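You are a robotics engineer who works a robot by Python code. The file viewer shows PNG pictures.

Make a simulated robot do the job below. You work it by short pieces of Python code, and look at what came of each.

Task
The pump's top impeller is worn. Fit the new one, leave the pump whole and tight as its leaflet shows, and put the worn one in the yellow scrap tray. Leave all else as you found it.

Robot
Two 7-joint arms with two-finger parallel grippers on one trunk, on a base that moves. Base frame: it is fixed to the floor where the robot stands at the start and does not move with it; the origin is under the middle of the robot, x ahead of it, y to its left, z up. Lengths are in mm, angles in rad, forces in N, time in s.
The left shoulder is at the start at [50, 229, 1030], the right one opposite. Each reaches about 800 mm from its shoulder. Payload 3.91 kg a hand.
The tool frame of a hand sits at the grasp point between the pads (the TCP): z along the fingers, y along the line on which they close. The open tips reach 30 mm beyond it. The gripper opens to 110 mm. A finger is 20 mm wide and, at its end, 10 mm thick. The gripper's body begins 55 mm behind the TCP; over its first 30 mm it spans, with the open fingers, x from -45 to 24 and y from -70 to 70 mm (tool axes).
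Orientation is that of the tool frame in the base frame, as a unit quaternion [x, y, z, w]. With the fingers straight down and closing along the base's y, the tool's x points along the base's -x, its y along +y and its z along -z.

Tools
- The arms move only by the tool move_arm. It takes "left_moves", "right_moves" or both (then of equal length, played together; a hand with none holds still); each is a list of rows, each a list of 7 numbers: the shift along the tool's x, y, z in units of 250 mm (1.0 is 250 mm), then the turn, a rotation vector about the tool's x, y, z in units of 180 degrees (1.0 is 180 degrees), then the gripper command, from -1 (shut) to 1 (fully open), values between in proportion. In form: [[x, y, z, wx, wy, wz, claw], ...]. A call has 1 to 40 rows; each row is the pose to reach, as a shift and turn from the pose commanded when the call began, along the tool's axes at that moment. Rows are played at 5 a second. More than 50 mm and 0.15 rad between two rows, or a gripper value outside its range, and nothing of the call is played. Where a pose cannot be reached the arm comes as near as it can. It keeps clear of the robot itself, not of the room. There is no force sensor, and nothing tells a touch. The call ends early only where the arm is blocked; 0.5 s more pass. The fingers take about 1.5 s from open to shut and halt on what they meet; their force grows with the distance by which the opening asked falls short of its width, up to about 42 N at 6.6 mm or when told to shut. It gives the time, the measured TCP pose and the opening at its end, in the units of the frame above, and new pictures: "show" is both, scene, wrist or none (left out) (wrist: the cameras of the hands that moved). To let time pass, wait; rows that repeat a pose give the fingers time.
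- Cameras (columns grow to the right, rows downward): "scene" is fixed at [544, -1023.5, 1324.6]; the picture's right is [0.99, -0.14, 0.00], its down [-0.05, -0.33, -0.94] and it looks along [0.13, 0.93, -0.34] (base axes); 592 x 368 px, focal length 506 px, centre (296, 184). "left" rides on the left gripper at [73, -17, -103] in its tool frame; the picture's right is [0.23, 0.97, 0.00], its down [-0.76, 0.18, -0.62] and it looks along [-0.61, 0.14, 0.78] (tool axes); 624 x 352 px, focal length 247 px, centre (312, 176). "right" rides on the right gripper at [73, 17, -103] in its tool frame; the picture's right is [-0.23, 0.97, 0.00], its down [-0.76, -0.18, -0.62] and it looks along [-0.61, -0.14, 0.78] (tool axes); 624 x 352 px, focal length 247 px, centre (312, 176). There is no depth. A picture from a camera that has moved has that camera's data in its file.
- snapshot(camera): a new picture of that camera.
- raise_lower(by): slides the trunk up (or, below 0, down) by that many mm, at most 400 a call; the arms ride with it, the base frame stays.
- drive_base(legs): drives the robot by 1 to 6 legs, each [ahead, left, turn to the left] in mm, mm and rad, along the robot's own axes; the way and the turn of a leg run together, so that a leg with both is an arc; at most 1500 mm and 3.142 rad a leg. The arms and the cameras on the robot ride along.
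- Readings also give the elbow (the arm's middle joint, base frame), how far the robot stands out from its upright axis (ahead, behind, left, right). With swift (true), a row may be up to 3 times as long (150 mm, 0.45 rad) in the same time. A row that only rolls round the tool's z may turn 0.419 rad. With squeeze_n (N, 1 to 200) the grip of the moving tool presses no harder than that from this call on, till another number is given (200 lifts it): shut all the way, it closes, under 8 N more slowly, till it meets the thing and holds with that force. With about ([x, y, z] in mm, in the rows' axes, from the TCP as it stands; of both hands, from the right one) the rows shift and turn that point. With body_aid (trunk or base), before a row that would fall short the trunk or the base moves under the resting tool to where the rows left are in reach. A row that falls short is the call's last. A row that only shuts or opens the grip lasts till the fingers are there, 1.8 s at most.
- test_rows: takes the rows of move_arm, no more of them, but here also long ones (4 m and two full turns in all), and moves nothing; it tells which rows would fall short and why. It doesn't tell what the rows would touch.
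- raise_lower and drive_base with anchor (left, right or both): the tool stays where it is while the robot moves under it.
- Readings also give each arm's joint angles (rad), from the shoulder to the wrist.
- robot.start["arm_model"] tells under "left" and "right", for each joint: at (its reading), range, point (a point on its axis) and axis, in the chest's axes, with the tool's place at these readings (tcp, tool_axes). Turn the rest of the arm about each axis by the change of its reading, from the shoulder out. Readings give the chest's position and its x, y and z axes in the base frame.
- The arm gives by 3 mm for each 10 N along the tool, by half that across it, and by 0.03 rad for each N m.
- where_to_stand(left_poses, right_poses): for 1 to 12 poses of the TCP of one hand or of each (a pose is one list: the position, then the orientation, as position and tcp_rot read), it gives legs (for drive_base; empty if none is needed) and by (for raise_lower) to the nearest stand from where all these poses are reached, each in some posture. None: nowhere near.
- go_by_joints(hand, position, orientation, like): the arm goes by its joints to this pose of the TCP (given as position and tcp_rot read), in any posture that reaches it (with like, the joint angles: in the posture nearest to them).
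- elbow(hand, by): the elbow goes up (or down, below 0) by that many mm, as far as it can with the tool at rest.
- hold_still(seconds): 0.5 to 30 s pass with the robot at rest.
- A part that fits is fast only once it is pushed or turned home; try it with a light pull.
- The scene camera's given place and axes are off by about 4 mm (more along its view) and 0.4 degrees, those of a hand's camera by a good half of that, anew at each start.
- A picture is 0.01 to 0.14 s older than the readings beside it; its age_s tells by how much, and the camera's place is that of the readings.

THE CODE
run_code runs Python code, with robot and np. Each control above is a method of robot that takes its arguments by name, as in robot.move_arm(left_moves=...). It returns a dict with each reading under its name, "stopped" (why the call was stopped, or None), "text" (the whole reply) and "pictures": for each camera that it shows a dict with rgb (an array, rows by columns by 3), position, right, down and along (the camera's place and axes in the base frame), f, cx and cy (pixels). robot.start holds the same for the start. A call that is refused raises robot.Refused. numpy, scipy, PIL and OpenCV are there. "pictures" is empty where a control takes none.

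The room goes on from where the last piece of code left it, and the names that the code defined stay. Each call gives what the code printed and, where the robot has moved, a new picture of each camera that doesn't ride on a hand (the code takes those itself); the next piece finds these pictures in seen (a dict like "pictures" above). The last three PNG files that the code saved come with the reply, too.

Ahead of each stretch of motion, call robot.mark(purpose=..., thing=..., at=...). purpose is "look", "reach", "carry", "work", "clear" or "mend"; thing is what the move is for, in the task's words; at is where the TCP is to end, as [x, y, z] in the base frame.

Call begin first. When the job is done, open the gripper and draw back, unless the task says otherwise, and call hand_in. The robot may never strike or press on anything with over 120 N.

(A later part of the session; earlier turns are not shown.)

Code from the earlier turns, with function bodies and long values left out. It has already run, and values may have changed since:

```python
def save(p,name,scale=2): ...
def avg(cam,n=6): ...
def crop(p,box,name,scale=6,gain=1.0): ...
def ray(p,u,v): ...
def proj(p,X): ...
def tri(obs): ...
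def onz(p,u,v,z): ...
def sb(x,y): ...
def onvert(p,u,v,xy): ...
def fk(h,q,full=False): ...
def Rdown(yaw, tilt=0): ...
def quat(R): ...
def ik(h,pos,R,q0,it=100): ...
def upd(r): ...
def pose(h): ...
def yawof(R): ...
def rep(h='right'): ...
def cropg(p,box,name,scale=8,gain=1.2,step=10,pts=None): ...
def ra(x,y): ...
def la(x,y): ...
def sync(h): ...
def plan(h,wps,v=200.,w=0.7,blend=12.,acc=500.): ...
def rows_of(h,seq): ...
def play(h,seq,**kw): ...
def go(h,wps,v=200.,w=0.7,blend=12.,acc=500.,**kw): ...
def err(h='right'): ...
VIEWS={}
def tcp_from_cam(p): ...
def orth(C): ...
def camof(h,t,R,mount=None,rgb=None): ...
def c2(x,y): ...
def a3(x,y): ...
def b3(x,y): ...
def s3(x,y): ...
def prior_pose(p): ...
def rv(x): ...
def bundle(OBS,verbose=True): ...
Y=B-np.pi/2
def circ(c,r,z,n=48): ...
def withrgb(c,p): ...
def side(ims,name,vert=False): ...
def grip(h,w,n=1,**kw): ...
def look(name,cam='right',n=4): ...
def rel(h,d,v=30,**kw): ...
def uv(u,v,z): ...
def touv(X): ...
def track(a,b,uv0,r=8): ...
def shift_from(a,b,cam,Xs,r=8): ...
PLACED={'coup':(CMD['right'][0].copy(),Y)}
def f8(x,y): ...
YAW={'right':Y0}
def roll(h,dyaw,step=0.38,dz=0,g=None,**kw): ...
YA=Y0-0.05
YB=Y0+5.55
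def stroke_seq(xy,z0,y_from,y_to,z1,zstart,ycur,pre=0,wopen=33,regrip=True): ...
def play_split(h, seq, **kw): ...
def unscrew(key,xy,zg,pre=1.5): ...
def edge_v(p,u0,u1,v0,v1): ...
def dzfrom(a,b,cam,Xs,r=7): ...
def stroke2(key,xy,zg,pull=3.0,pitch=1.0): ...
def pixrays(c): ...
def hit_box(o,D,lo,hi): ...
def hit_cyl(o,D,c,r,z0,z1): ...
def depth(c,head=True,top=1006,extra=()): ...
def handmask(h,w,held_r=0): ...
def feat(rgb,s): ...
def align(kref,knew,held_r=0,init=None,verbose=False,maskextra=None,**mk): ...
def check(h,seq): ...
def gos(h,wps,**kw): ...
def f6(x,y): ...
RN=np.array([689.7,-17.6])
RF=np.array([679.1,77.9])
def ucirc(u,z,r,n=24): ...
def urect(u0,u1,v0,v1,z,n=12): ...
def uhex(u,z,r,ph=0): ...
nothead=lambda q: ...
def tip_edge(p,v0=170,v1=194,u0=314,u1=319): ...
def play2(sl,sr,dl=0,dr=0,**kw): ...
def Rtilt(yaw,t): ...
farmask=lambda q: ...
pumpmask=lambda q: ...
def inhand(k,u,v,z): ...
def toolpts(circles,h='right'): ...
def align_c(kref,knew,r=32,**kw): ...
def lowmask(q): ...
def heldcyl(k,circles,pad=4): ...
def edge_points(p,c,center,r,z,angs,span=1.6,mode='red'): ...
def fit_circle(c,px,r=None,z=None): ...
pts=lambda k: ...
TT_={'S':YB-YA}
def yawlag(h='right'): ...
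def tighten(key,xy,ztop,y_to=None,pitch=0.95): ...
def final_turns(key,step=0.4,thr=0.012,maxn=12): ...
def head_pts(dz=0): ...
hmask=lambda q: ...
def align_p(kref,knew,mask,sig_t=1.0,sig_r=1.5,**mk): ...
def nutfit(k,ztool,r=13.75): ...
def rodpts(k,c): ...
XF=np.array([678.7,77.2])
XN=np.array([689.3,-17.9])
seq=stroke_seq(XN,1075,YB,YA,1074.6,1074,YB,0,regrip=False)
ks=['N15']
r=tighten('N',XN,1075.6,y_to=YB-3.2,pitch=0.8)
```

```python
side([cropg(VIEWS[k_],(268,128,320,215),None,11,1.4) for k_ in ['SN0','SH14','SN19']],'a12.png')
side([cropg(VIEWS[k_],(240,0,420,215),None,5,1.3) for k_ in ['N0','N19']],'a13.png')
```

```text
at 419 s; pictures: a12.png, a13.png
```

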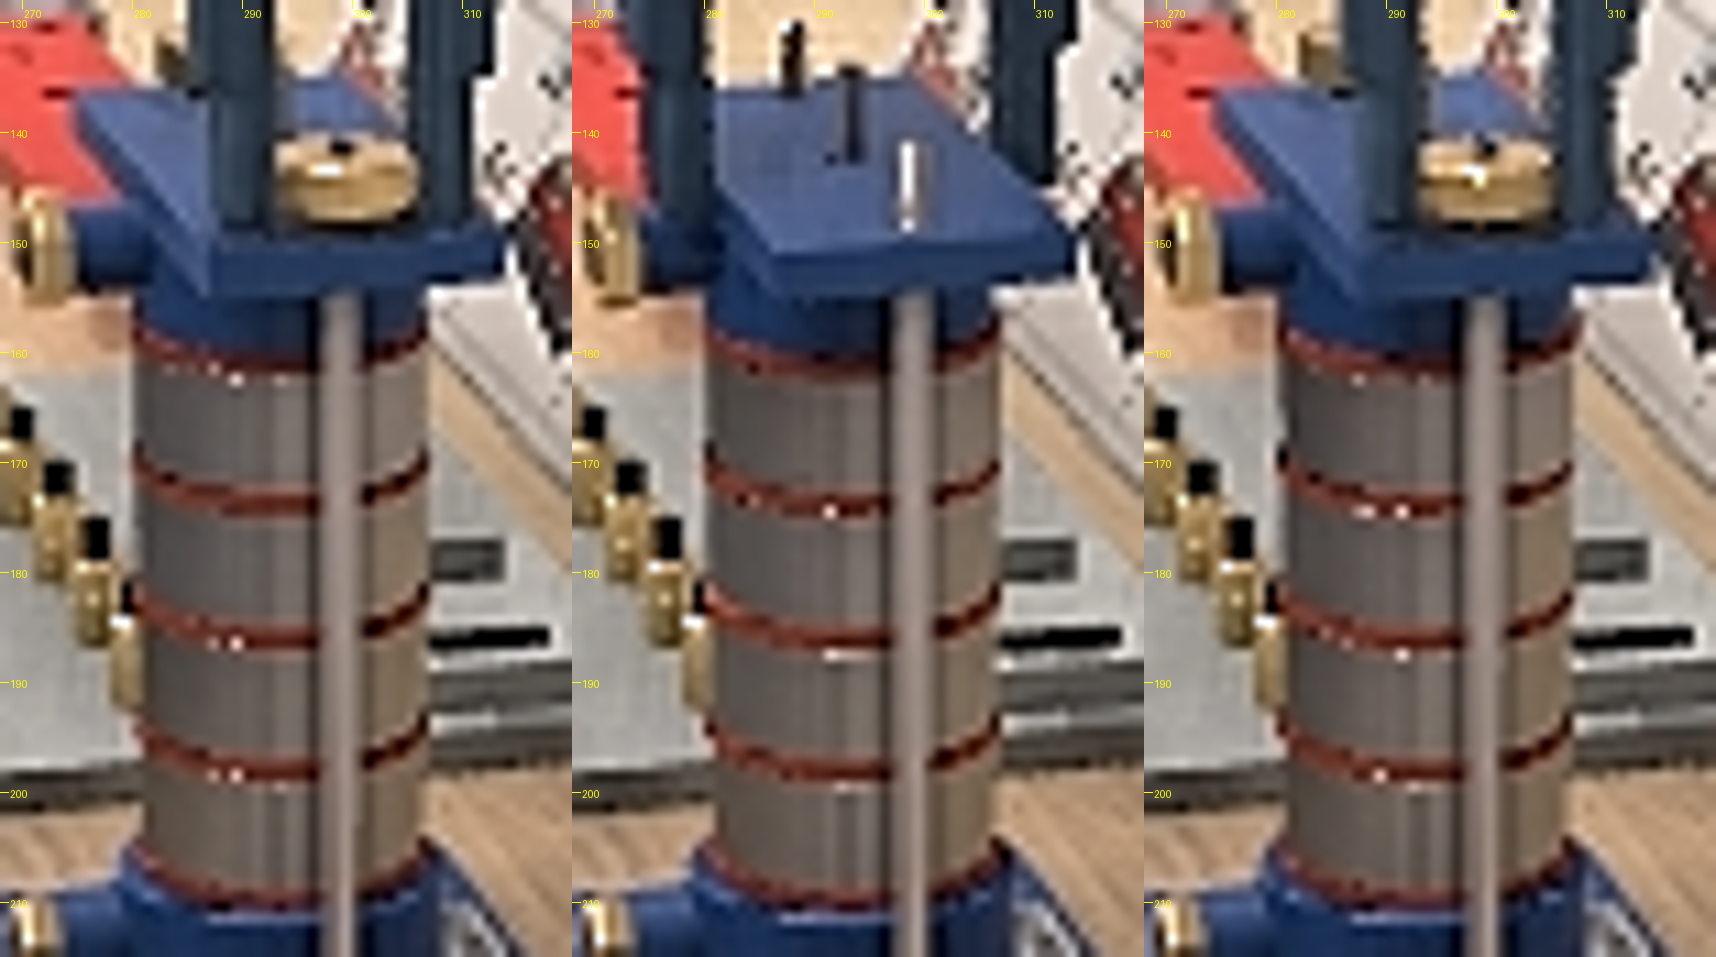

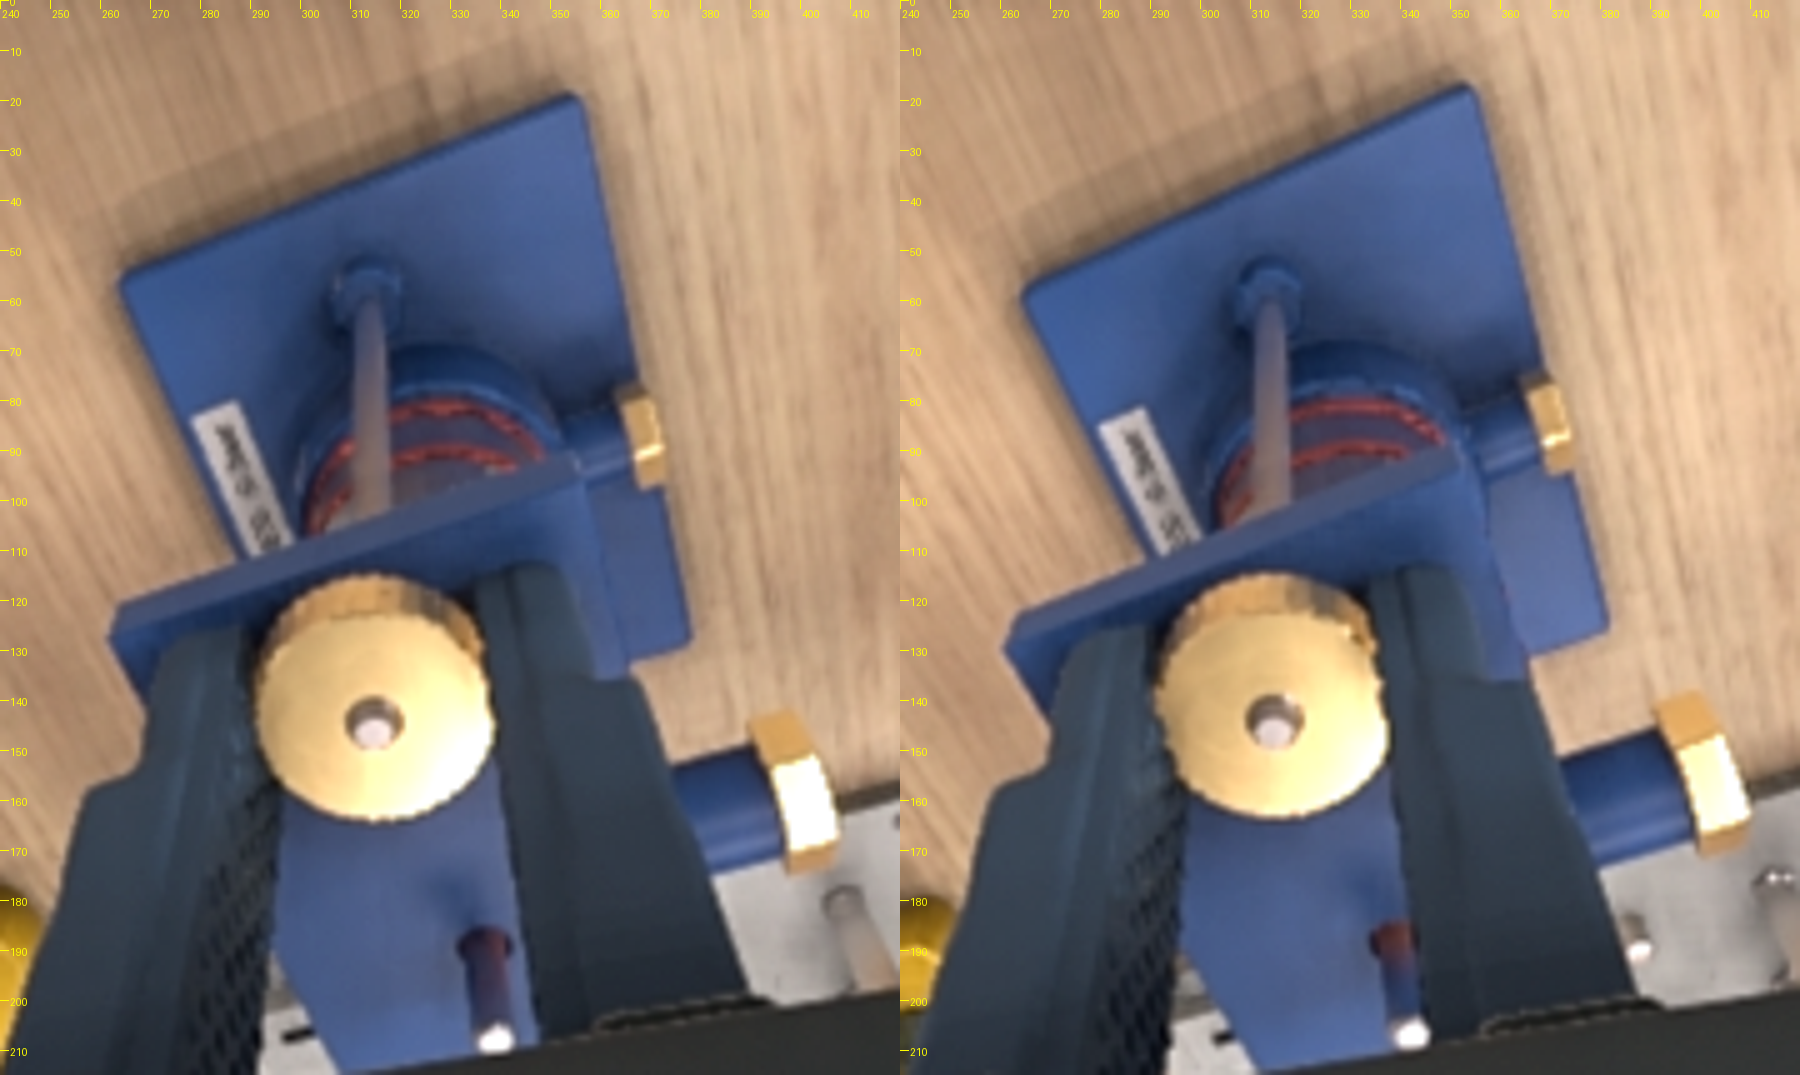

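```python
robot.mark(purpose='reach',thing="far thumb nut",at=[*RF,1073])
p=np.r_[XN,1073];play('right',[(p,Rdown(YA),35)])
gos('right',[((*XN,1104),YA+0.35,35),((*XF,1104),YA+1.2,35),((*XF,1072.8),YA+1.6,35)],v=90,w=0.72,blend=4);err()
look('F17')
robot.mark(purpose='work',thing="far thumb nut",at=[*RF,1072.5])
z0=1072.7
seq=stroke_seq(XF,z0,YB,YB-3.0,z0-0.4,1072.8,YAW['right'],-0.5,wopen=35)[1:]
r=play('right',seq);YAW['right']=YB-3.0;TT_['F']+=3.0;print('turns %.2f'%(TT_['F']/2/np.pi),'lag',yawlag());err()
if not r['stopped'] and yawlag()<0.012: print(final_turns('F',step=0.52))
look('F18');Sx=look('SF18','scene',8)
side([cropg(VIEWS[k_],(288,110,342,170),None,7,0.9,step=5) for k_ in ['F1','F16','F18']]+[cropg(VIEWS[k_],(270,125,318,180),None,10,1.4) for k_ in ['S7','SF18']],'a14.png')
```

```text
meas-cmd [1.5 1.6 0.5] [0.006, -0.0041, -0.0008] w 34.9 t 422.8
F17 est-cmd [0.72 0.88 0.31] rot mrad [ 3.86 -2.68 -1.31] w 34.9
turns 4.04 lag -0.002294037864516901
  meas-cmd [1.1 0.3 1.9] [0.0, 0.0, -0.0023] w 24.0 t 427.7
turns 4.13 yaw lag 0.0035   meas-cmd [1.   0.4  1.86] [-0.0005, 0.0019, 0.0035] w 24.0 t 429.2
turns 4.21 yaw lag 0.0032   meas-cmd [1.   0.5  1.92] [0.002, -0.0001, 0.0032] w 24.0 t 430.7
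turns 4.29 yaw lag 0.0092   meas-cmd [0.6  0.8  1.58] [0.0, 0.0, 0.0092] w 25.9 t 432.2
turns 4.37 yaw lag 0.0190   meas-cmd [0.3  1.5  2.94] [0.0, 0.0, 0.019] w 23.6 t 433.8
True
F18 est-cmd [0.29 1.01 1.71] rot mrad [-0.15 -0.34 12.16] w 23.6
at 434 s; pictures: scene
```

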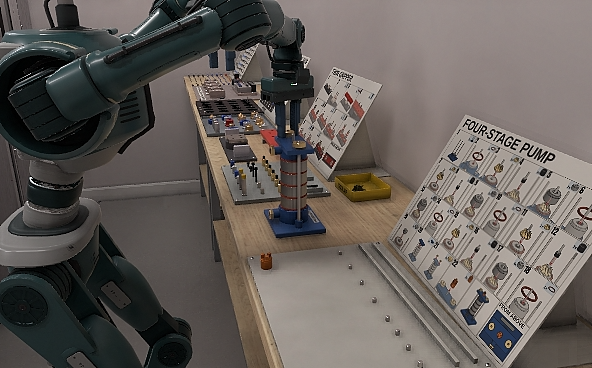

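View /workdir/runs/start0/a14.png

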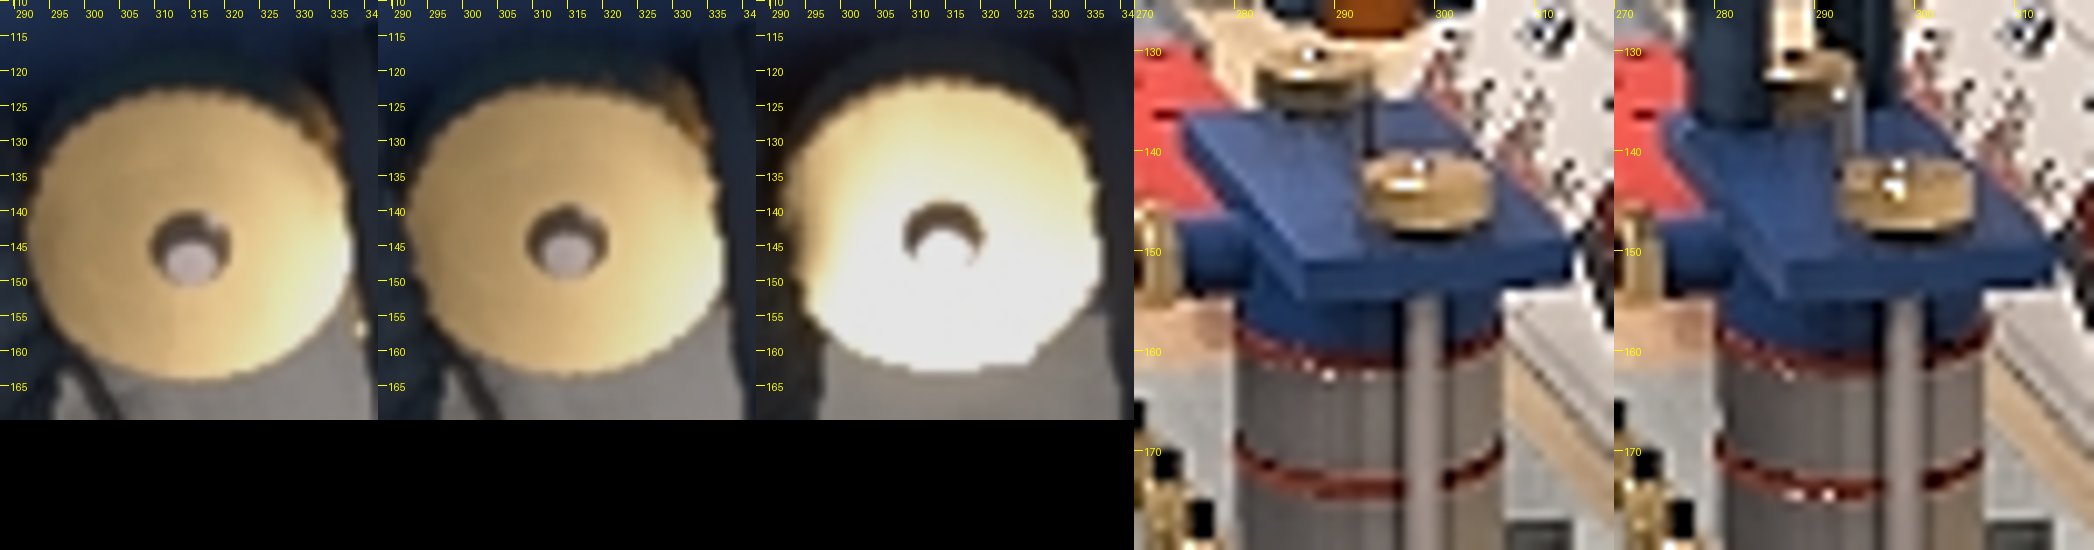

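```python
robot.mark(purpose='reach',thing="near thumb nut",at=[*RN,1073])
y0=YAW['right'];p=np.r_[XF,1073];play('right',[(p,Rdown(y0),35)])
gos('right',[((*XF,1104),y0+0.45,35),((*XN,1104),y0+1.6,35),((*XN,1072.2),y0+2.1,35)],v=90,w=0.72,blend=4);err()
look('N20');base_lag=yawlag();print(YAW['right'],base_lag)
grip('right',0);err()
robot.mark(purpose='work',thing="near thumb nut",at=[*RN,1072.5])
def snug(key,step,n,thr=0.013):
    for i in range(n):
        r=roll('right',-step,step=0.1,dz=-0.05);TT_[key]+=step
        print('turns %.2f'%(TT_[key]/2/np.pi),'yaw lag %.4f'%yawlag(),end=' ');err()
        if r['stopped'] or yawlag()>thr:return True
    return False
print(snug('N',0.3,7))
look('N21');Sx=look('SN21','scene',8)
side([cropg(VIEWS[k_],(288,110,342,170),None,7,0.9,step=5) for k_ in ['N0','N20','N21']]+[cropg(VIEWS[k_],(270,125,318,180),None,10,1.4) for k_ in ['SN21']],'a15.png')
```

```text
meas-cmd [0.2 1.5 1.4] [0.0027, -0.0008, 0.0001] w 35.1 t 438.0
N20 est-cmd [0.34 0.71 1.53] rot mrad [ 1.81 -0.14  0.43] w 35.1
-2.142796326794896 5.670797312972787e-05
  meas-cmd [0.5 1.6 1.3] [0.0027, -0.0008, 0.0001] w 25.8 t 438.6
turns 4.50 yaw lag 0.0080   meas-cmd [0.2  1.   1.05] [0.0014, -0.0038, 0.008] w 23.9 t 439.6
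turns 4.55 yaw lag 0.0101   meas-cmd [0.1 0.9 1.1] [-0.0008, -0.0063, 0.0101] w 23.9 t 440.6
turns 4.60 yaw lag 0.0052   meas-cmd [0.1  0.9  1.05] [-0.0018, -0.0041, 0.0052] w 23.9 t 441.5
turns 4.65 yaw lag 0.0088   meas-cmd [0.1 0.9 1.1] [-0.0002, -0.002, 0.0088] w 23.9 t 442.4
turns 4.70 yaw lag 0.0122   meas-cmd [0.1  0.9  1.05] [-0.001, -0.0039, 0.0122] w 23.9 t 443.3
turns 4.74 yaw lag 0.0090   meas-cmd [0.1 0.8 1. ] [0.0, 0.0, 0.009] w 23.9 t 444.2
turns 4.79 yaw lag 0.0145   meas-cmd [-0.9   1.    1.95] [0.0072, 0.0003, 0.0145] w 25.3 t 445.1
True
N21 est-cmd [-0.21  0.5   1.15] rot mrad [ 4.55 -0.38  9.37] w 25.3
at 445 s; pictures: scene, a15.png
```

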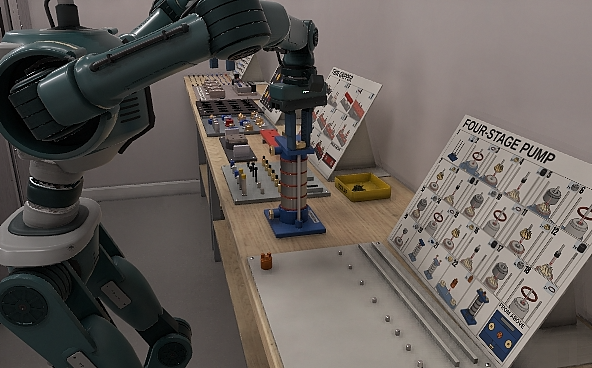

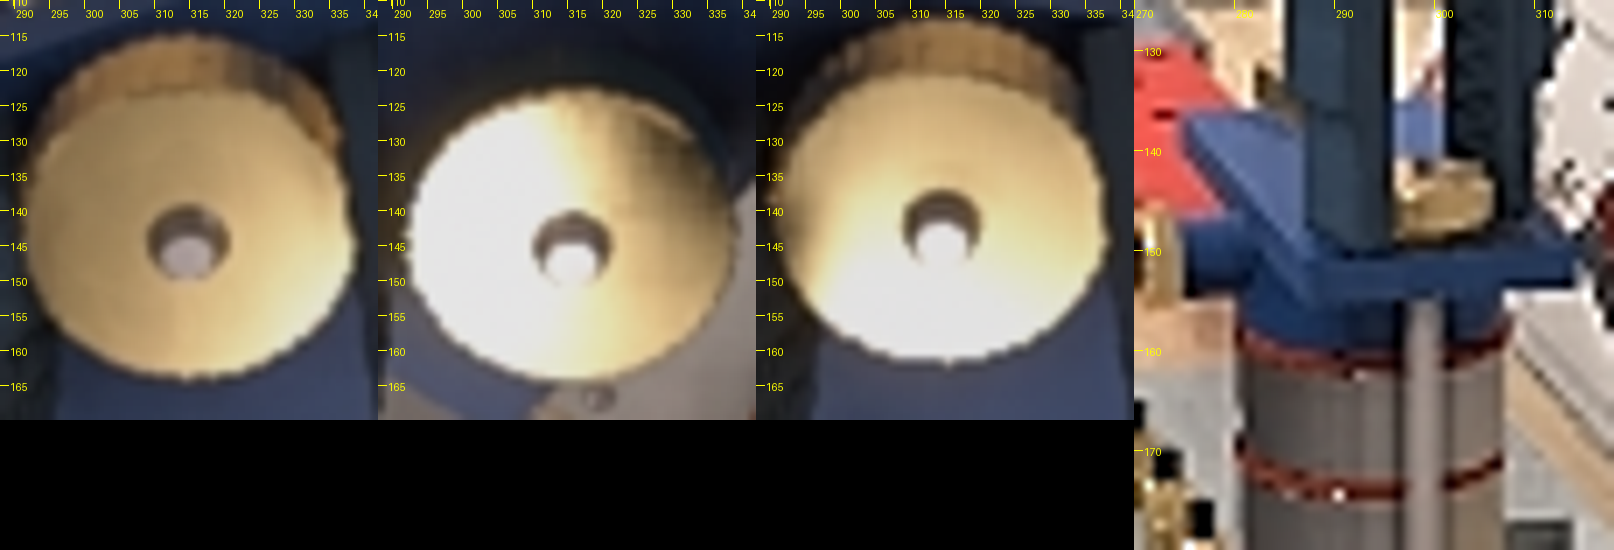

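```python
robot.mark(purpose='clear',thing="near thumb nut",at=[*RN,1110])
y0=YAW['right'];p=np.r_[XN,1072.6];play('right',[(p,Rdown(y0),36)]);look('N22')
sp=PLACED['coup'][0]
robot.mark(purpose='reach',thing="pump's coupling",at=sp.tolist())
gos('right',[((*XN,1110),y0+0.3,36),(uv(-85,-190,1112),y0+1.5,34),((*sp[:2],1020),Y-0.5,33),((*sp[:2],918),Y,33)],v=150,w=0.72,blend=8);err()
a=look('Q0');Sx=look('SQ0','scene',10)
zt=a['est'][0][2]-(891.3-14.5)
side([cropg(VIEWS['R7'],(280,90,350,180),None,8,1.3,pts=toolpts([(11,14.5,32),(11,34.8,32)])),cropg(VIEWS['R10'],(280,90,350,180),None,8,1.3,pts=toolpts([(11,13,32),(11,33.3,32)])),cropg(a,(280,90,350,180),None,8,1.3,pts=toolpts([(11,zt,32),(11,zt+20.3,32)]))],'a16.png')
side([cropg(VIEWS[k_],(268,125,320,190),None,14,1.4) for k_ in ['S7','SQ0']],'a17.png')
```

```text
N22 est-cmd [0.05 0.73 1.03] rot mrad [ 1.87 -0.03  0.27] w 36.4
  meas-cmd [ 1.    1.44 -0.2 ] [-0.0027, -0.003, -0.0005] w 34.0 t 450.4
Q0 est-cmd [0.54 0.99 0.05] rot mrad [-1.66 -1.91 -0.72] w 34.0
at 450 s; pictures: scene, a16.png, a17.png
```

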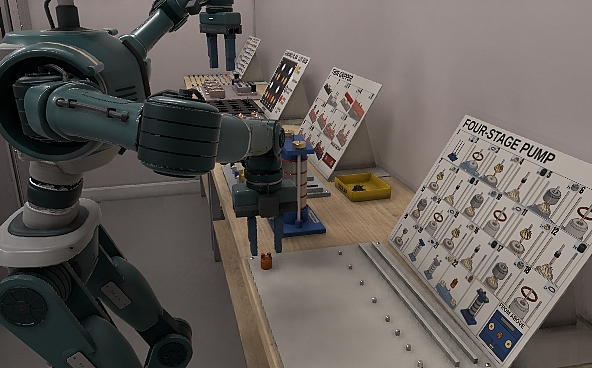

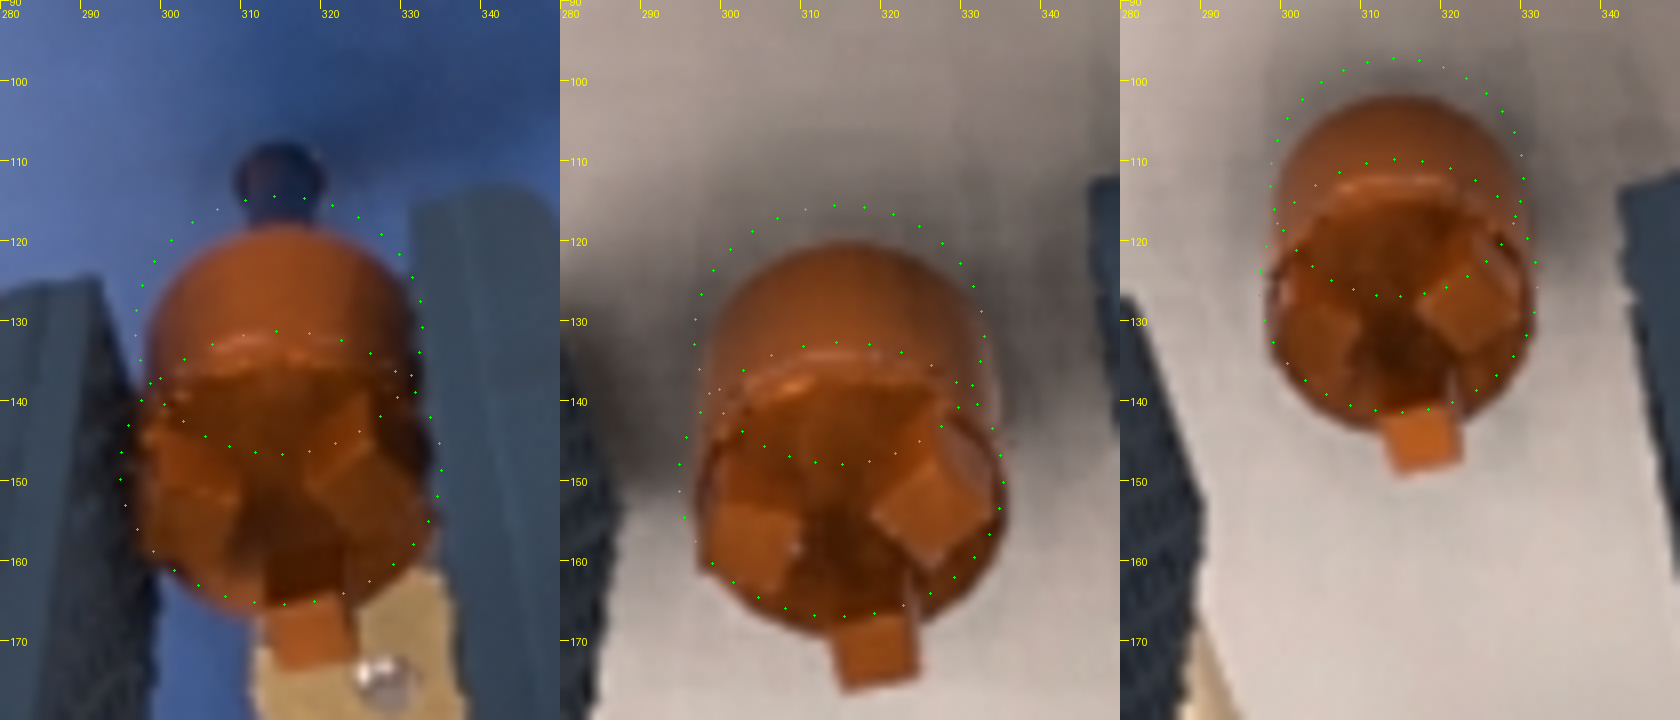

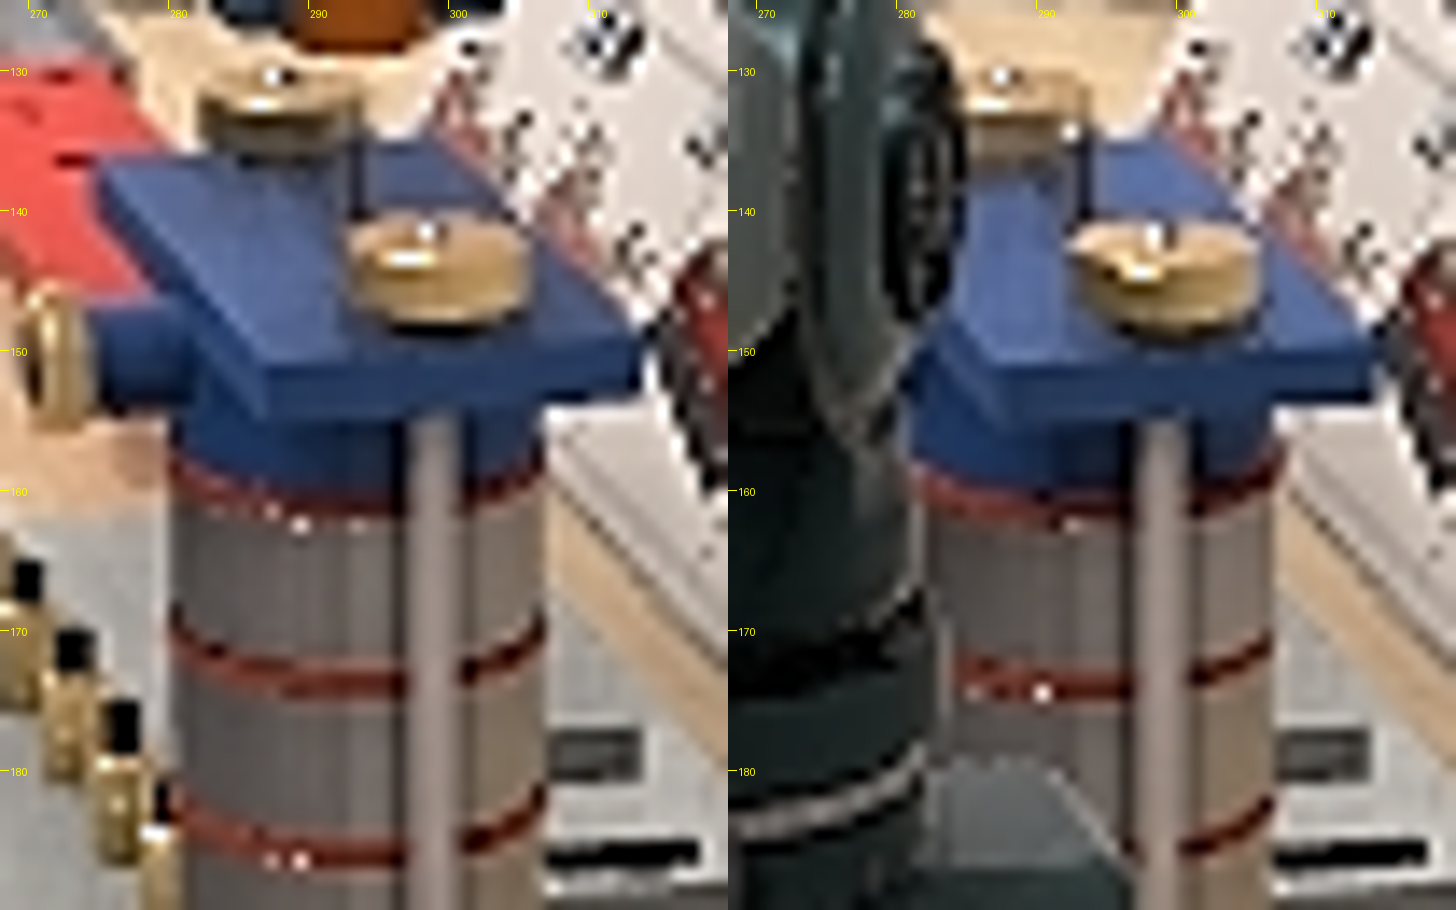

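```python
from PIL import Image
def big(k,name,s=2):
    im=Image.fromarray(VIEWS[k]['rgb'].astype(np.uint8)); im=im.resize((im.width*s,im.height*s),Image.LANCZOS); im.save(name)
big('Q0','c2_Q0.png'); big('R5','c2_R5.png'); big('R7','c2_R7.png')
```

```text
at 450 s; pictures: c2_Q0.png, c2_R5.png, c2_R7.png
```

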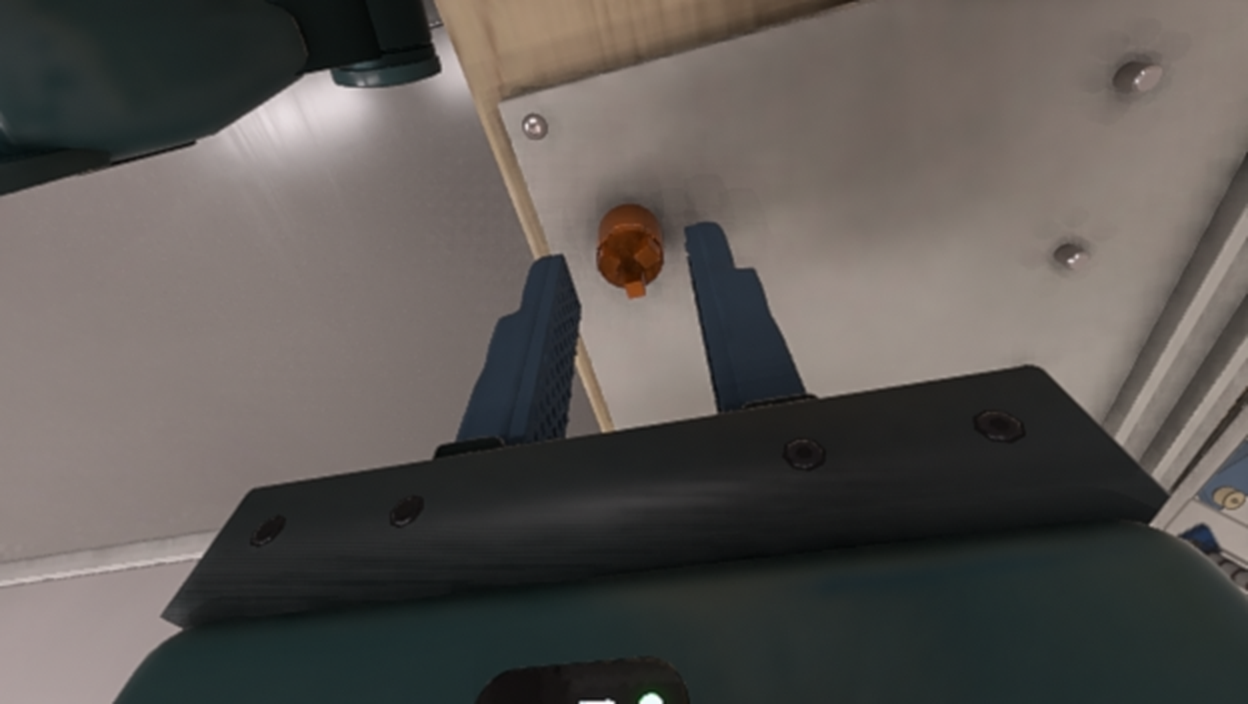

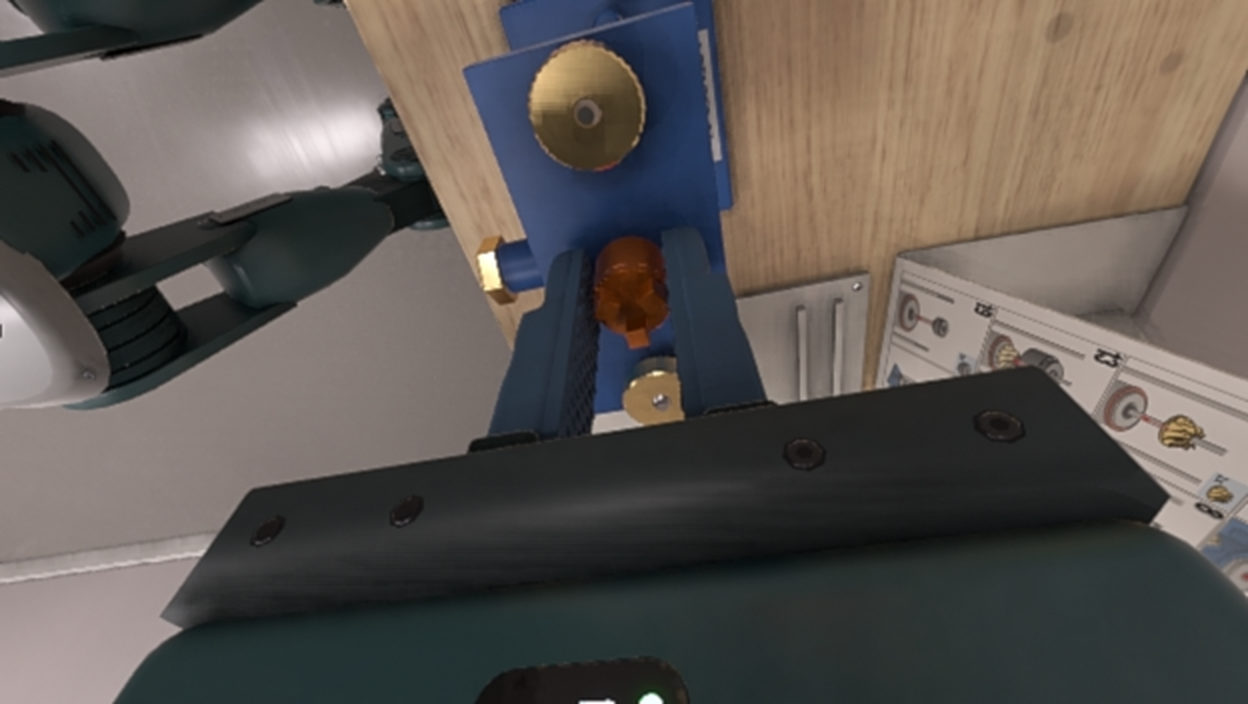

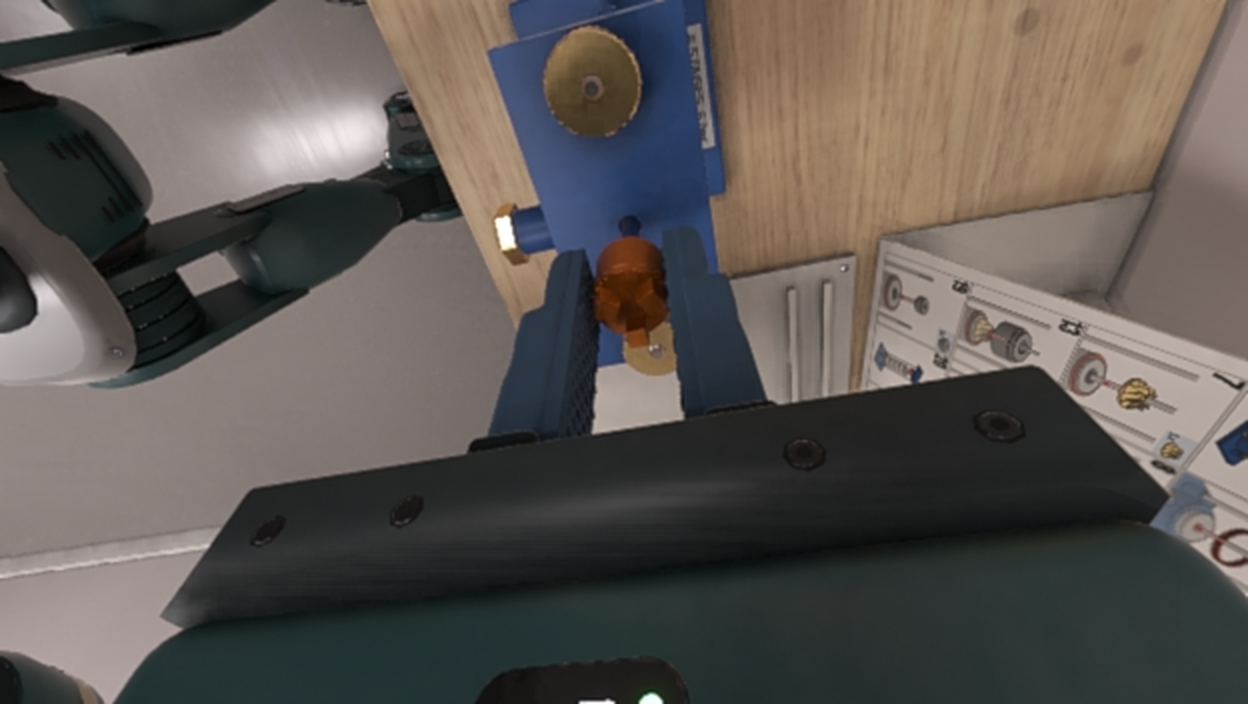

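```python
pc=PLACED['coup'][0]
robot.mark(purpose='reach',thing='orange coupling',at=[pc[0],pc[1],891.0])
gos('right',[((pc[0],pc[1],891.0),Y,29)],v=70)
grip('right',0,squeeze_n=25)
rep('right')
look('Q1')
side([cropg(VIEWS[k],(270,95,360,190),None,7,1.6) for k in ('R7','Q1')],'c2_q1.png')
```

```text
right pos [ 605.8 -171.7  889.6] yaw -1.463 z [0.003, -0.0027, -1.0] w 21.2 q [ 1.56  0.89 -1.9   2.1  -1.76  1.28 -0.43] chest [233.2, 20.4, 1179.6] t 452.2 stop None
Q1 est-cmd [-0.25  0.51 -0.8 ] rot mrad [-1.03 -2.16 -0.49] w 21.2
at 452 s; pictures: scene, c2_q1.png
```

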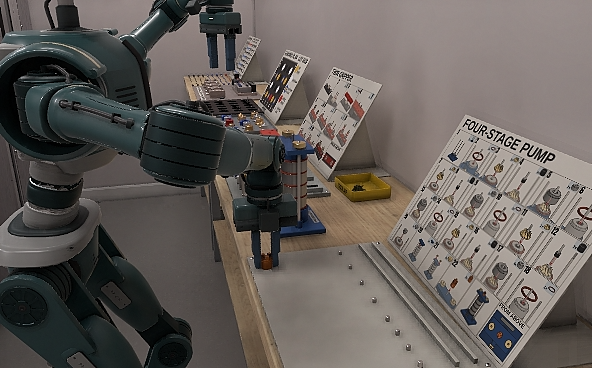

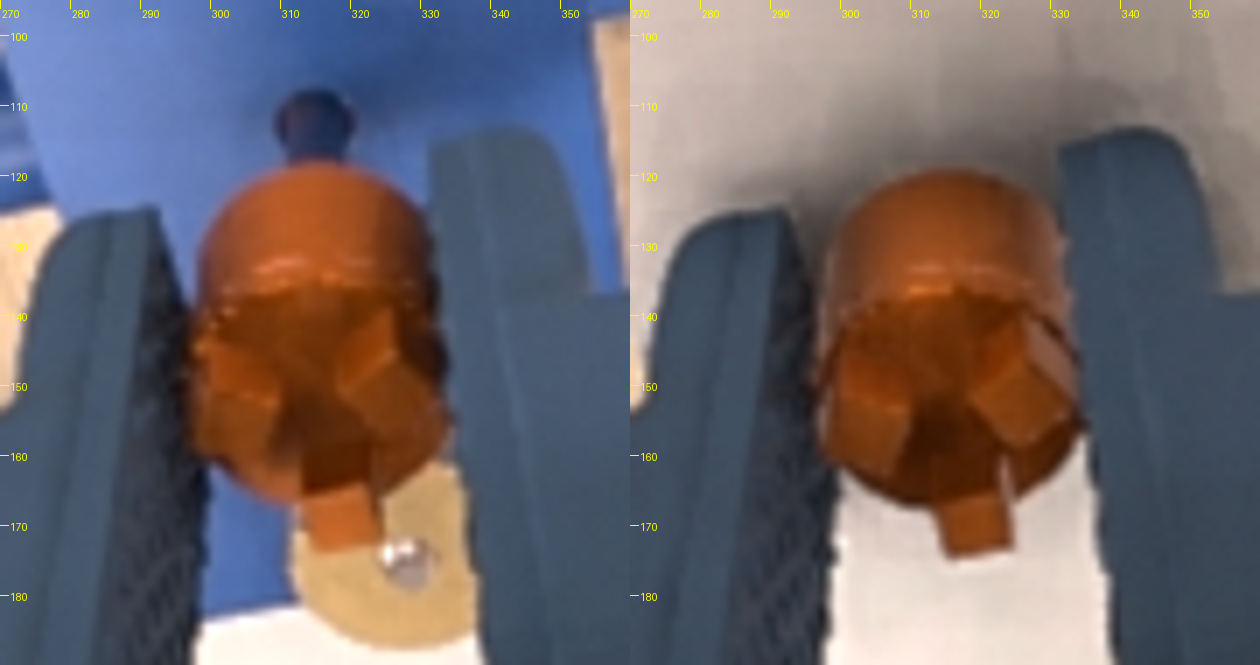

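```python
robot.mark(purpose='carry',thing='orange coupling onto the shaft',at=[683.4,30.8,1078])
gos('right',[((pc[0]+1,pc[1]+3,990),Y),((628,-112,1092),Y),((668,-14,1120),Y),((683.4,30.8,1120),Y),((683.4,30.8,1103),Y)],v=200,blend=10)
rep('right')
look('Q2')
EX=[((0,48),14,1043,1053),((0,-48),14,1043,1053)]
align('R7','Q2',held_r=13,extra=EX)
side([cropg(VIEWS[k],(270,85,360,190),None,7,1.6) for k in ('R7','Q2')],'c2_q2.png')
look('SQ2','scene');
```

```text
right pos [ 685.4   31.3 1103.9] yaw -1.463 z [-0.0015, 0.0013, -1.0] w 21.1 q [ 1.89  0.19 -1.63  1.46 -1.26  1.61 -0.41] chest [232.9, 21.4, 1179.2] t 455.0 stop None
Q2 est-cmd [1.07 0.27 0.48] rot mrad [ 0.77  0.95 -0.66] w 21.1
Q2 vs R7 shift [ 0.9   0.01 -1.95] | pos [ 685.17   32.38 1105.24] -cmd [1.77 1.58 2.24] rot-cmd [ 1.56  1.41 -2.75] rms 0.055
at 455 s; pictures: scene, c2_q2.png
```

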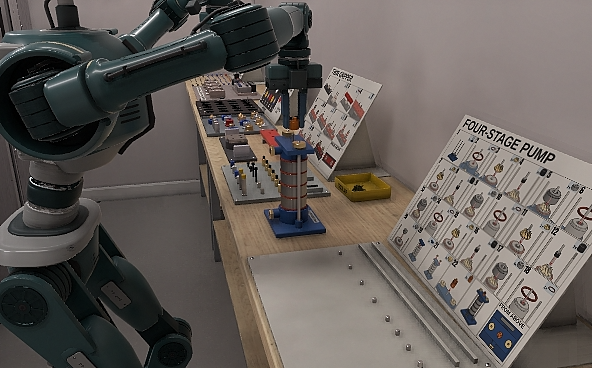

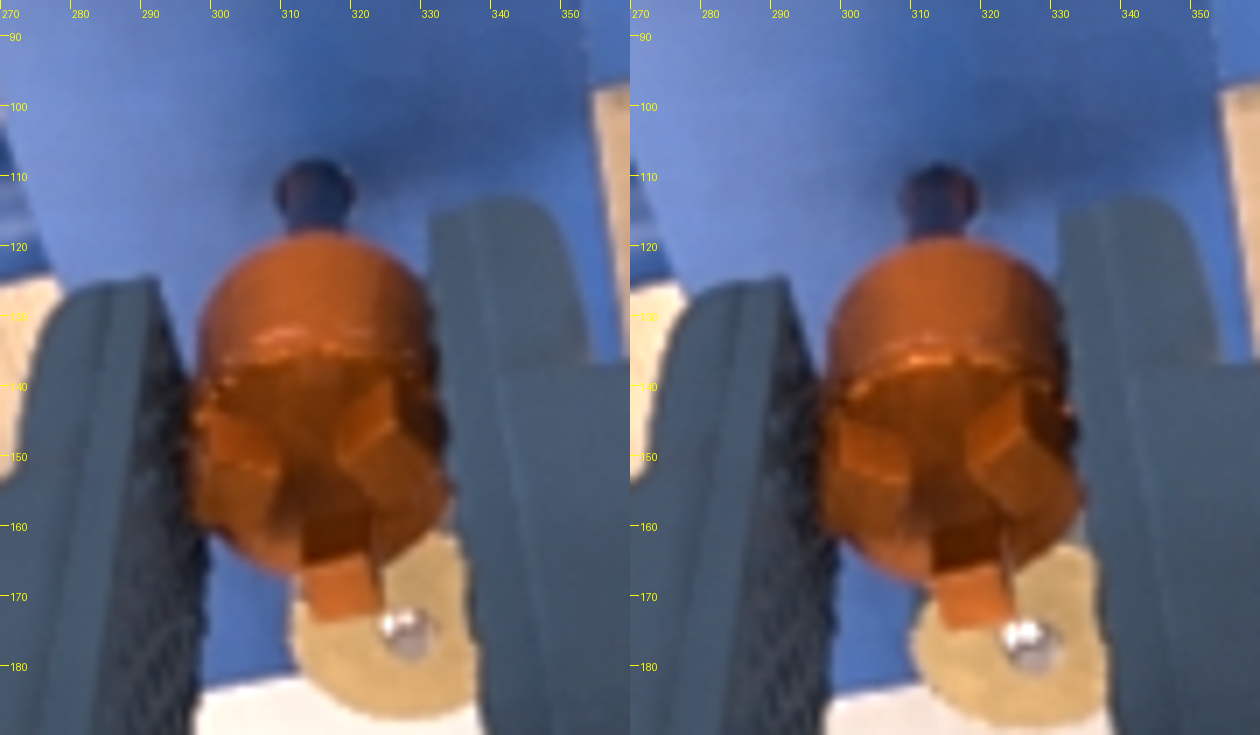

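```python
robot.mark(purpose='carry',thing='orange coupling onto the shaft',at=[682.7,30.8,1084])
gos('right',[((682.7,30.8,1098),Y),((682.7,30.8,1084),Y)],v=22,blend=1.5)
rep('right')
look('Q3')
align('R5','Q3',held_r=13,extra=EX)
side([cropg(VIEWS[k],(270,85,360,190),None,7,1.6) for k in ('R5','Q3')],'c2_q3.png')
look('SQ3','scene');
```

```text
right pos [ 684.    32.5 1085.7] yaw -1.463 z [0.0027, 0.003, -1.0] w 21.1 q [ 1.86  0.2  -1.65  1.49 -1.29  1.58 -0.4 ] chest [233.1, 21.5, 1179.2] t 456.5 stop None
Q3 est-cmd [1.23 1.05 1.2 ] rot mrad [ 1.8  -1.46 -0.42] w 21.1
Q3 vs R5 shift [-0.2   0.14  7.8 ] | pos [ 683.94   32.74 1086.38] -cmd [1.24 1.94 2.38] rot-cmd [ 1.97 -1.06 -3.25] rms 0.080
at 456 s; pictures: scene, c2_q3.png
```

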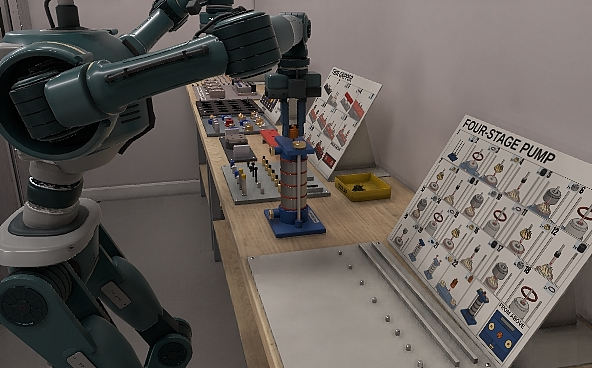

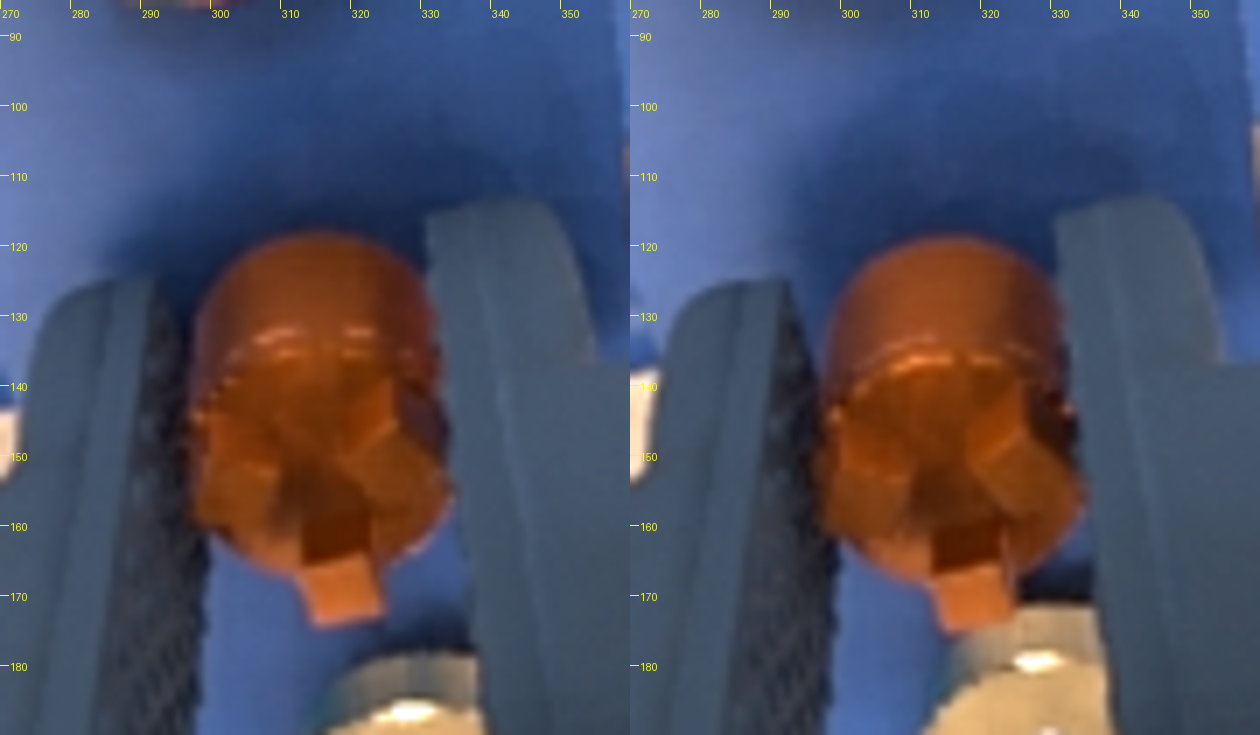

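```python
robot.mark(purpose='work',thing='press the orange coupling home on the shaft',at=[682.7,30.8,1070])
gos('right',[((682.7,30.8,1070),Y)],v=14)
rep('right')
look('Q4')
align('R5','Q4',held_r=13,extra=EX)
side([cropg(VIEWS[k],(270,85,360,190),None,7,1.6) for k in ('R5','Q4')],'c2_q4.png')
look('SQ4','scene');
print([k for k in VIEWS if k.startswith('S')][:12])
side([cropg(VIEWS[k],(268,105,320,160),None,12,1.5) for k in ('S3','SQ4')],'c2_sq4.png')
```

```text
right pos [ 684.3   32.  1075.8] yaw -1.463 z [0.0053, 0.006, -1.0] w 21.1 q [ 1.85  0.2  -1.66  1.5  -1.3   1.56 -0.39] chest [232.5, 21.6, 1179.2] t 457.9 stop None
Q4 est-cmd [1.04 1.04 3.9 ] rot mrad [ 3.99 -3.38 -0.73] w 21.1
Q4 vs R5 shift [-0.2  -0.02 -1.38] | pos [ 683.94   32.59 1077.2 ] -cmd [1.24 1.79 7.2 ] rot-cmd [ 4.56 -3.38 -1.69] rms 0.071
['S0', 'S3', 'S7', 'S8', 'SN0', 'SN1', 'SN2', 'SH2', 'SH3', 'SH4', 'SH5', 'SK0']
at 458 s; pictures: scene, c2_q4.png, c2_sq4.png
```

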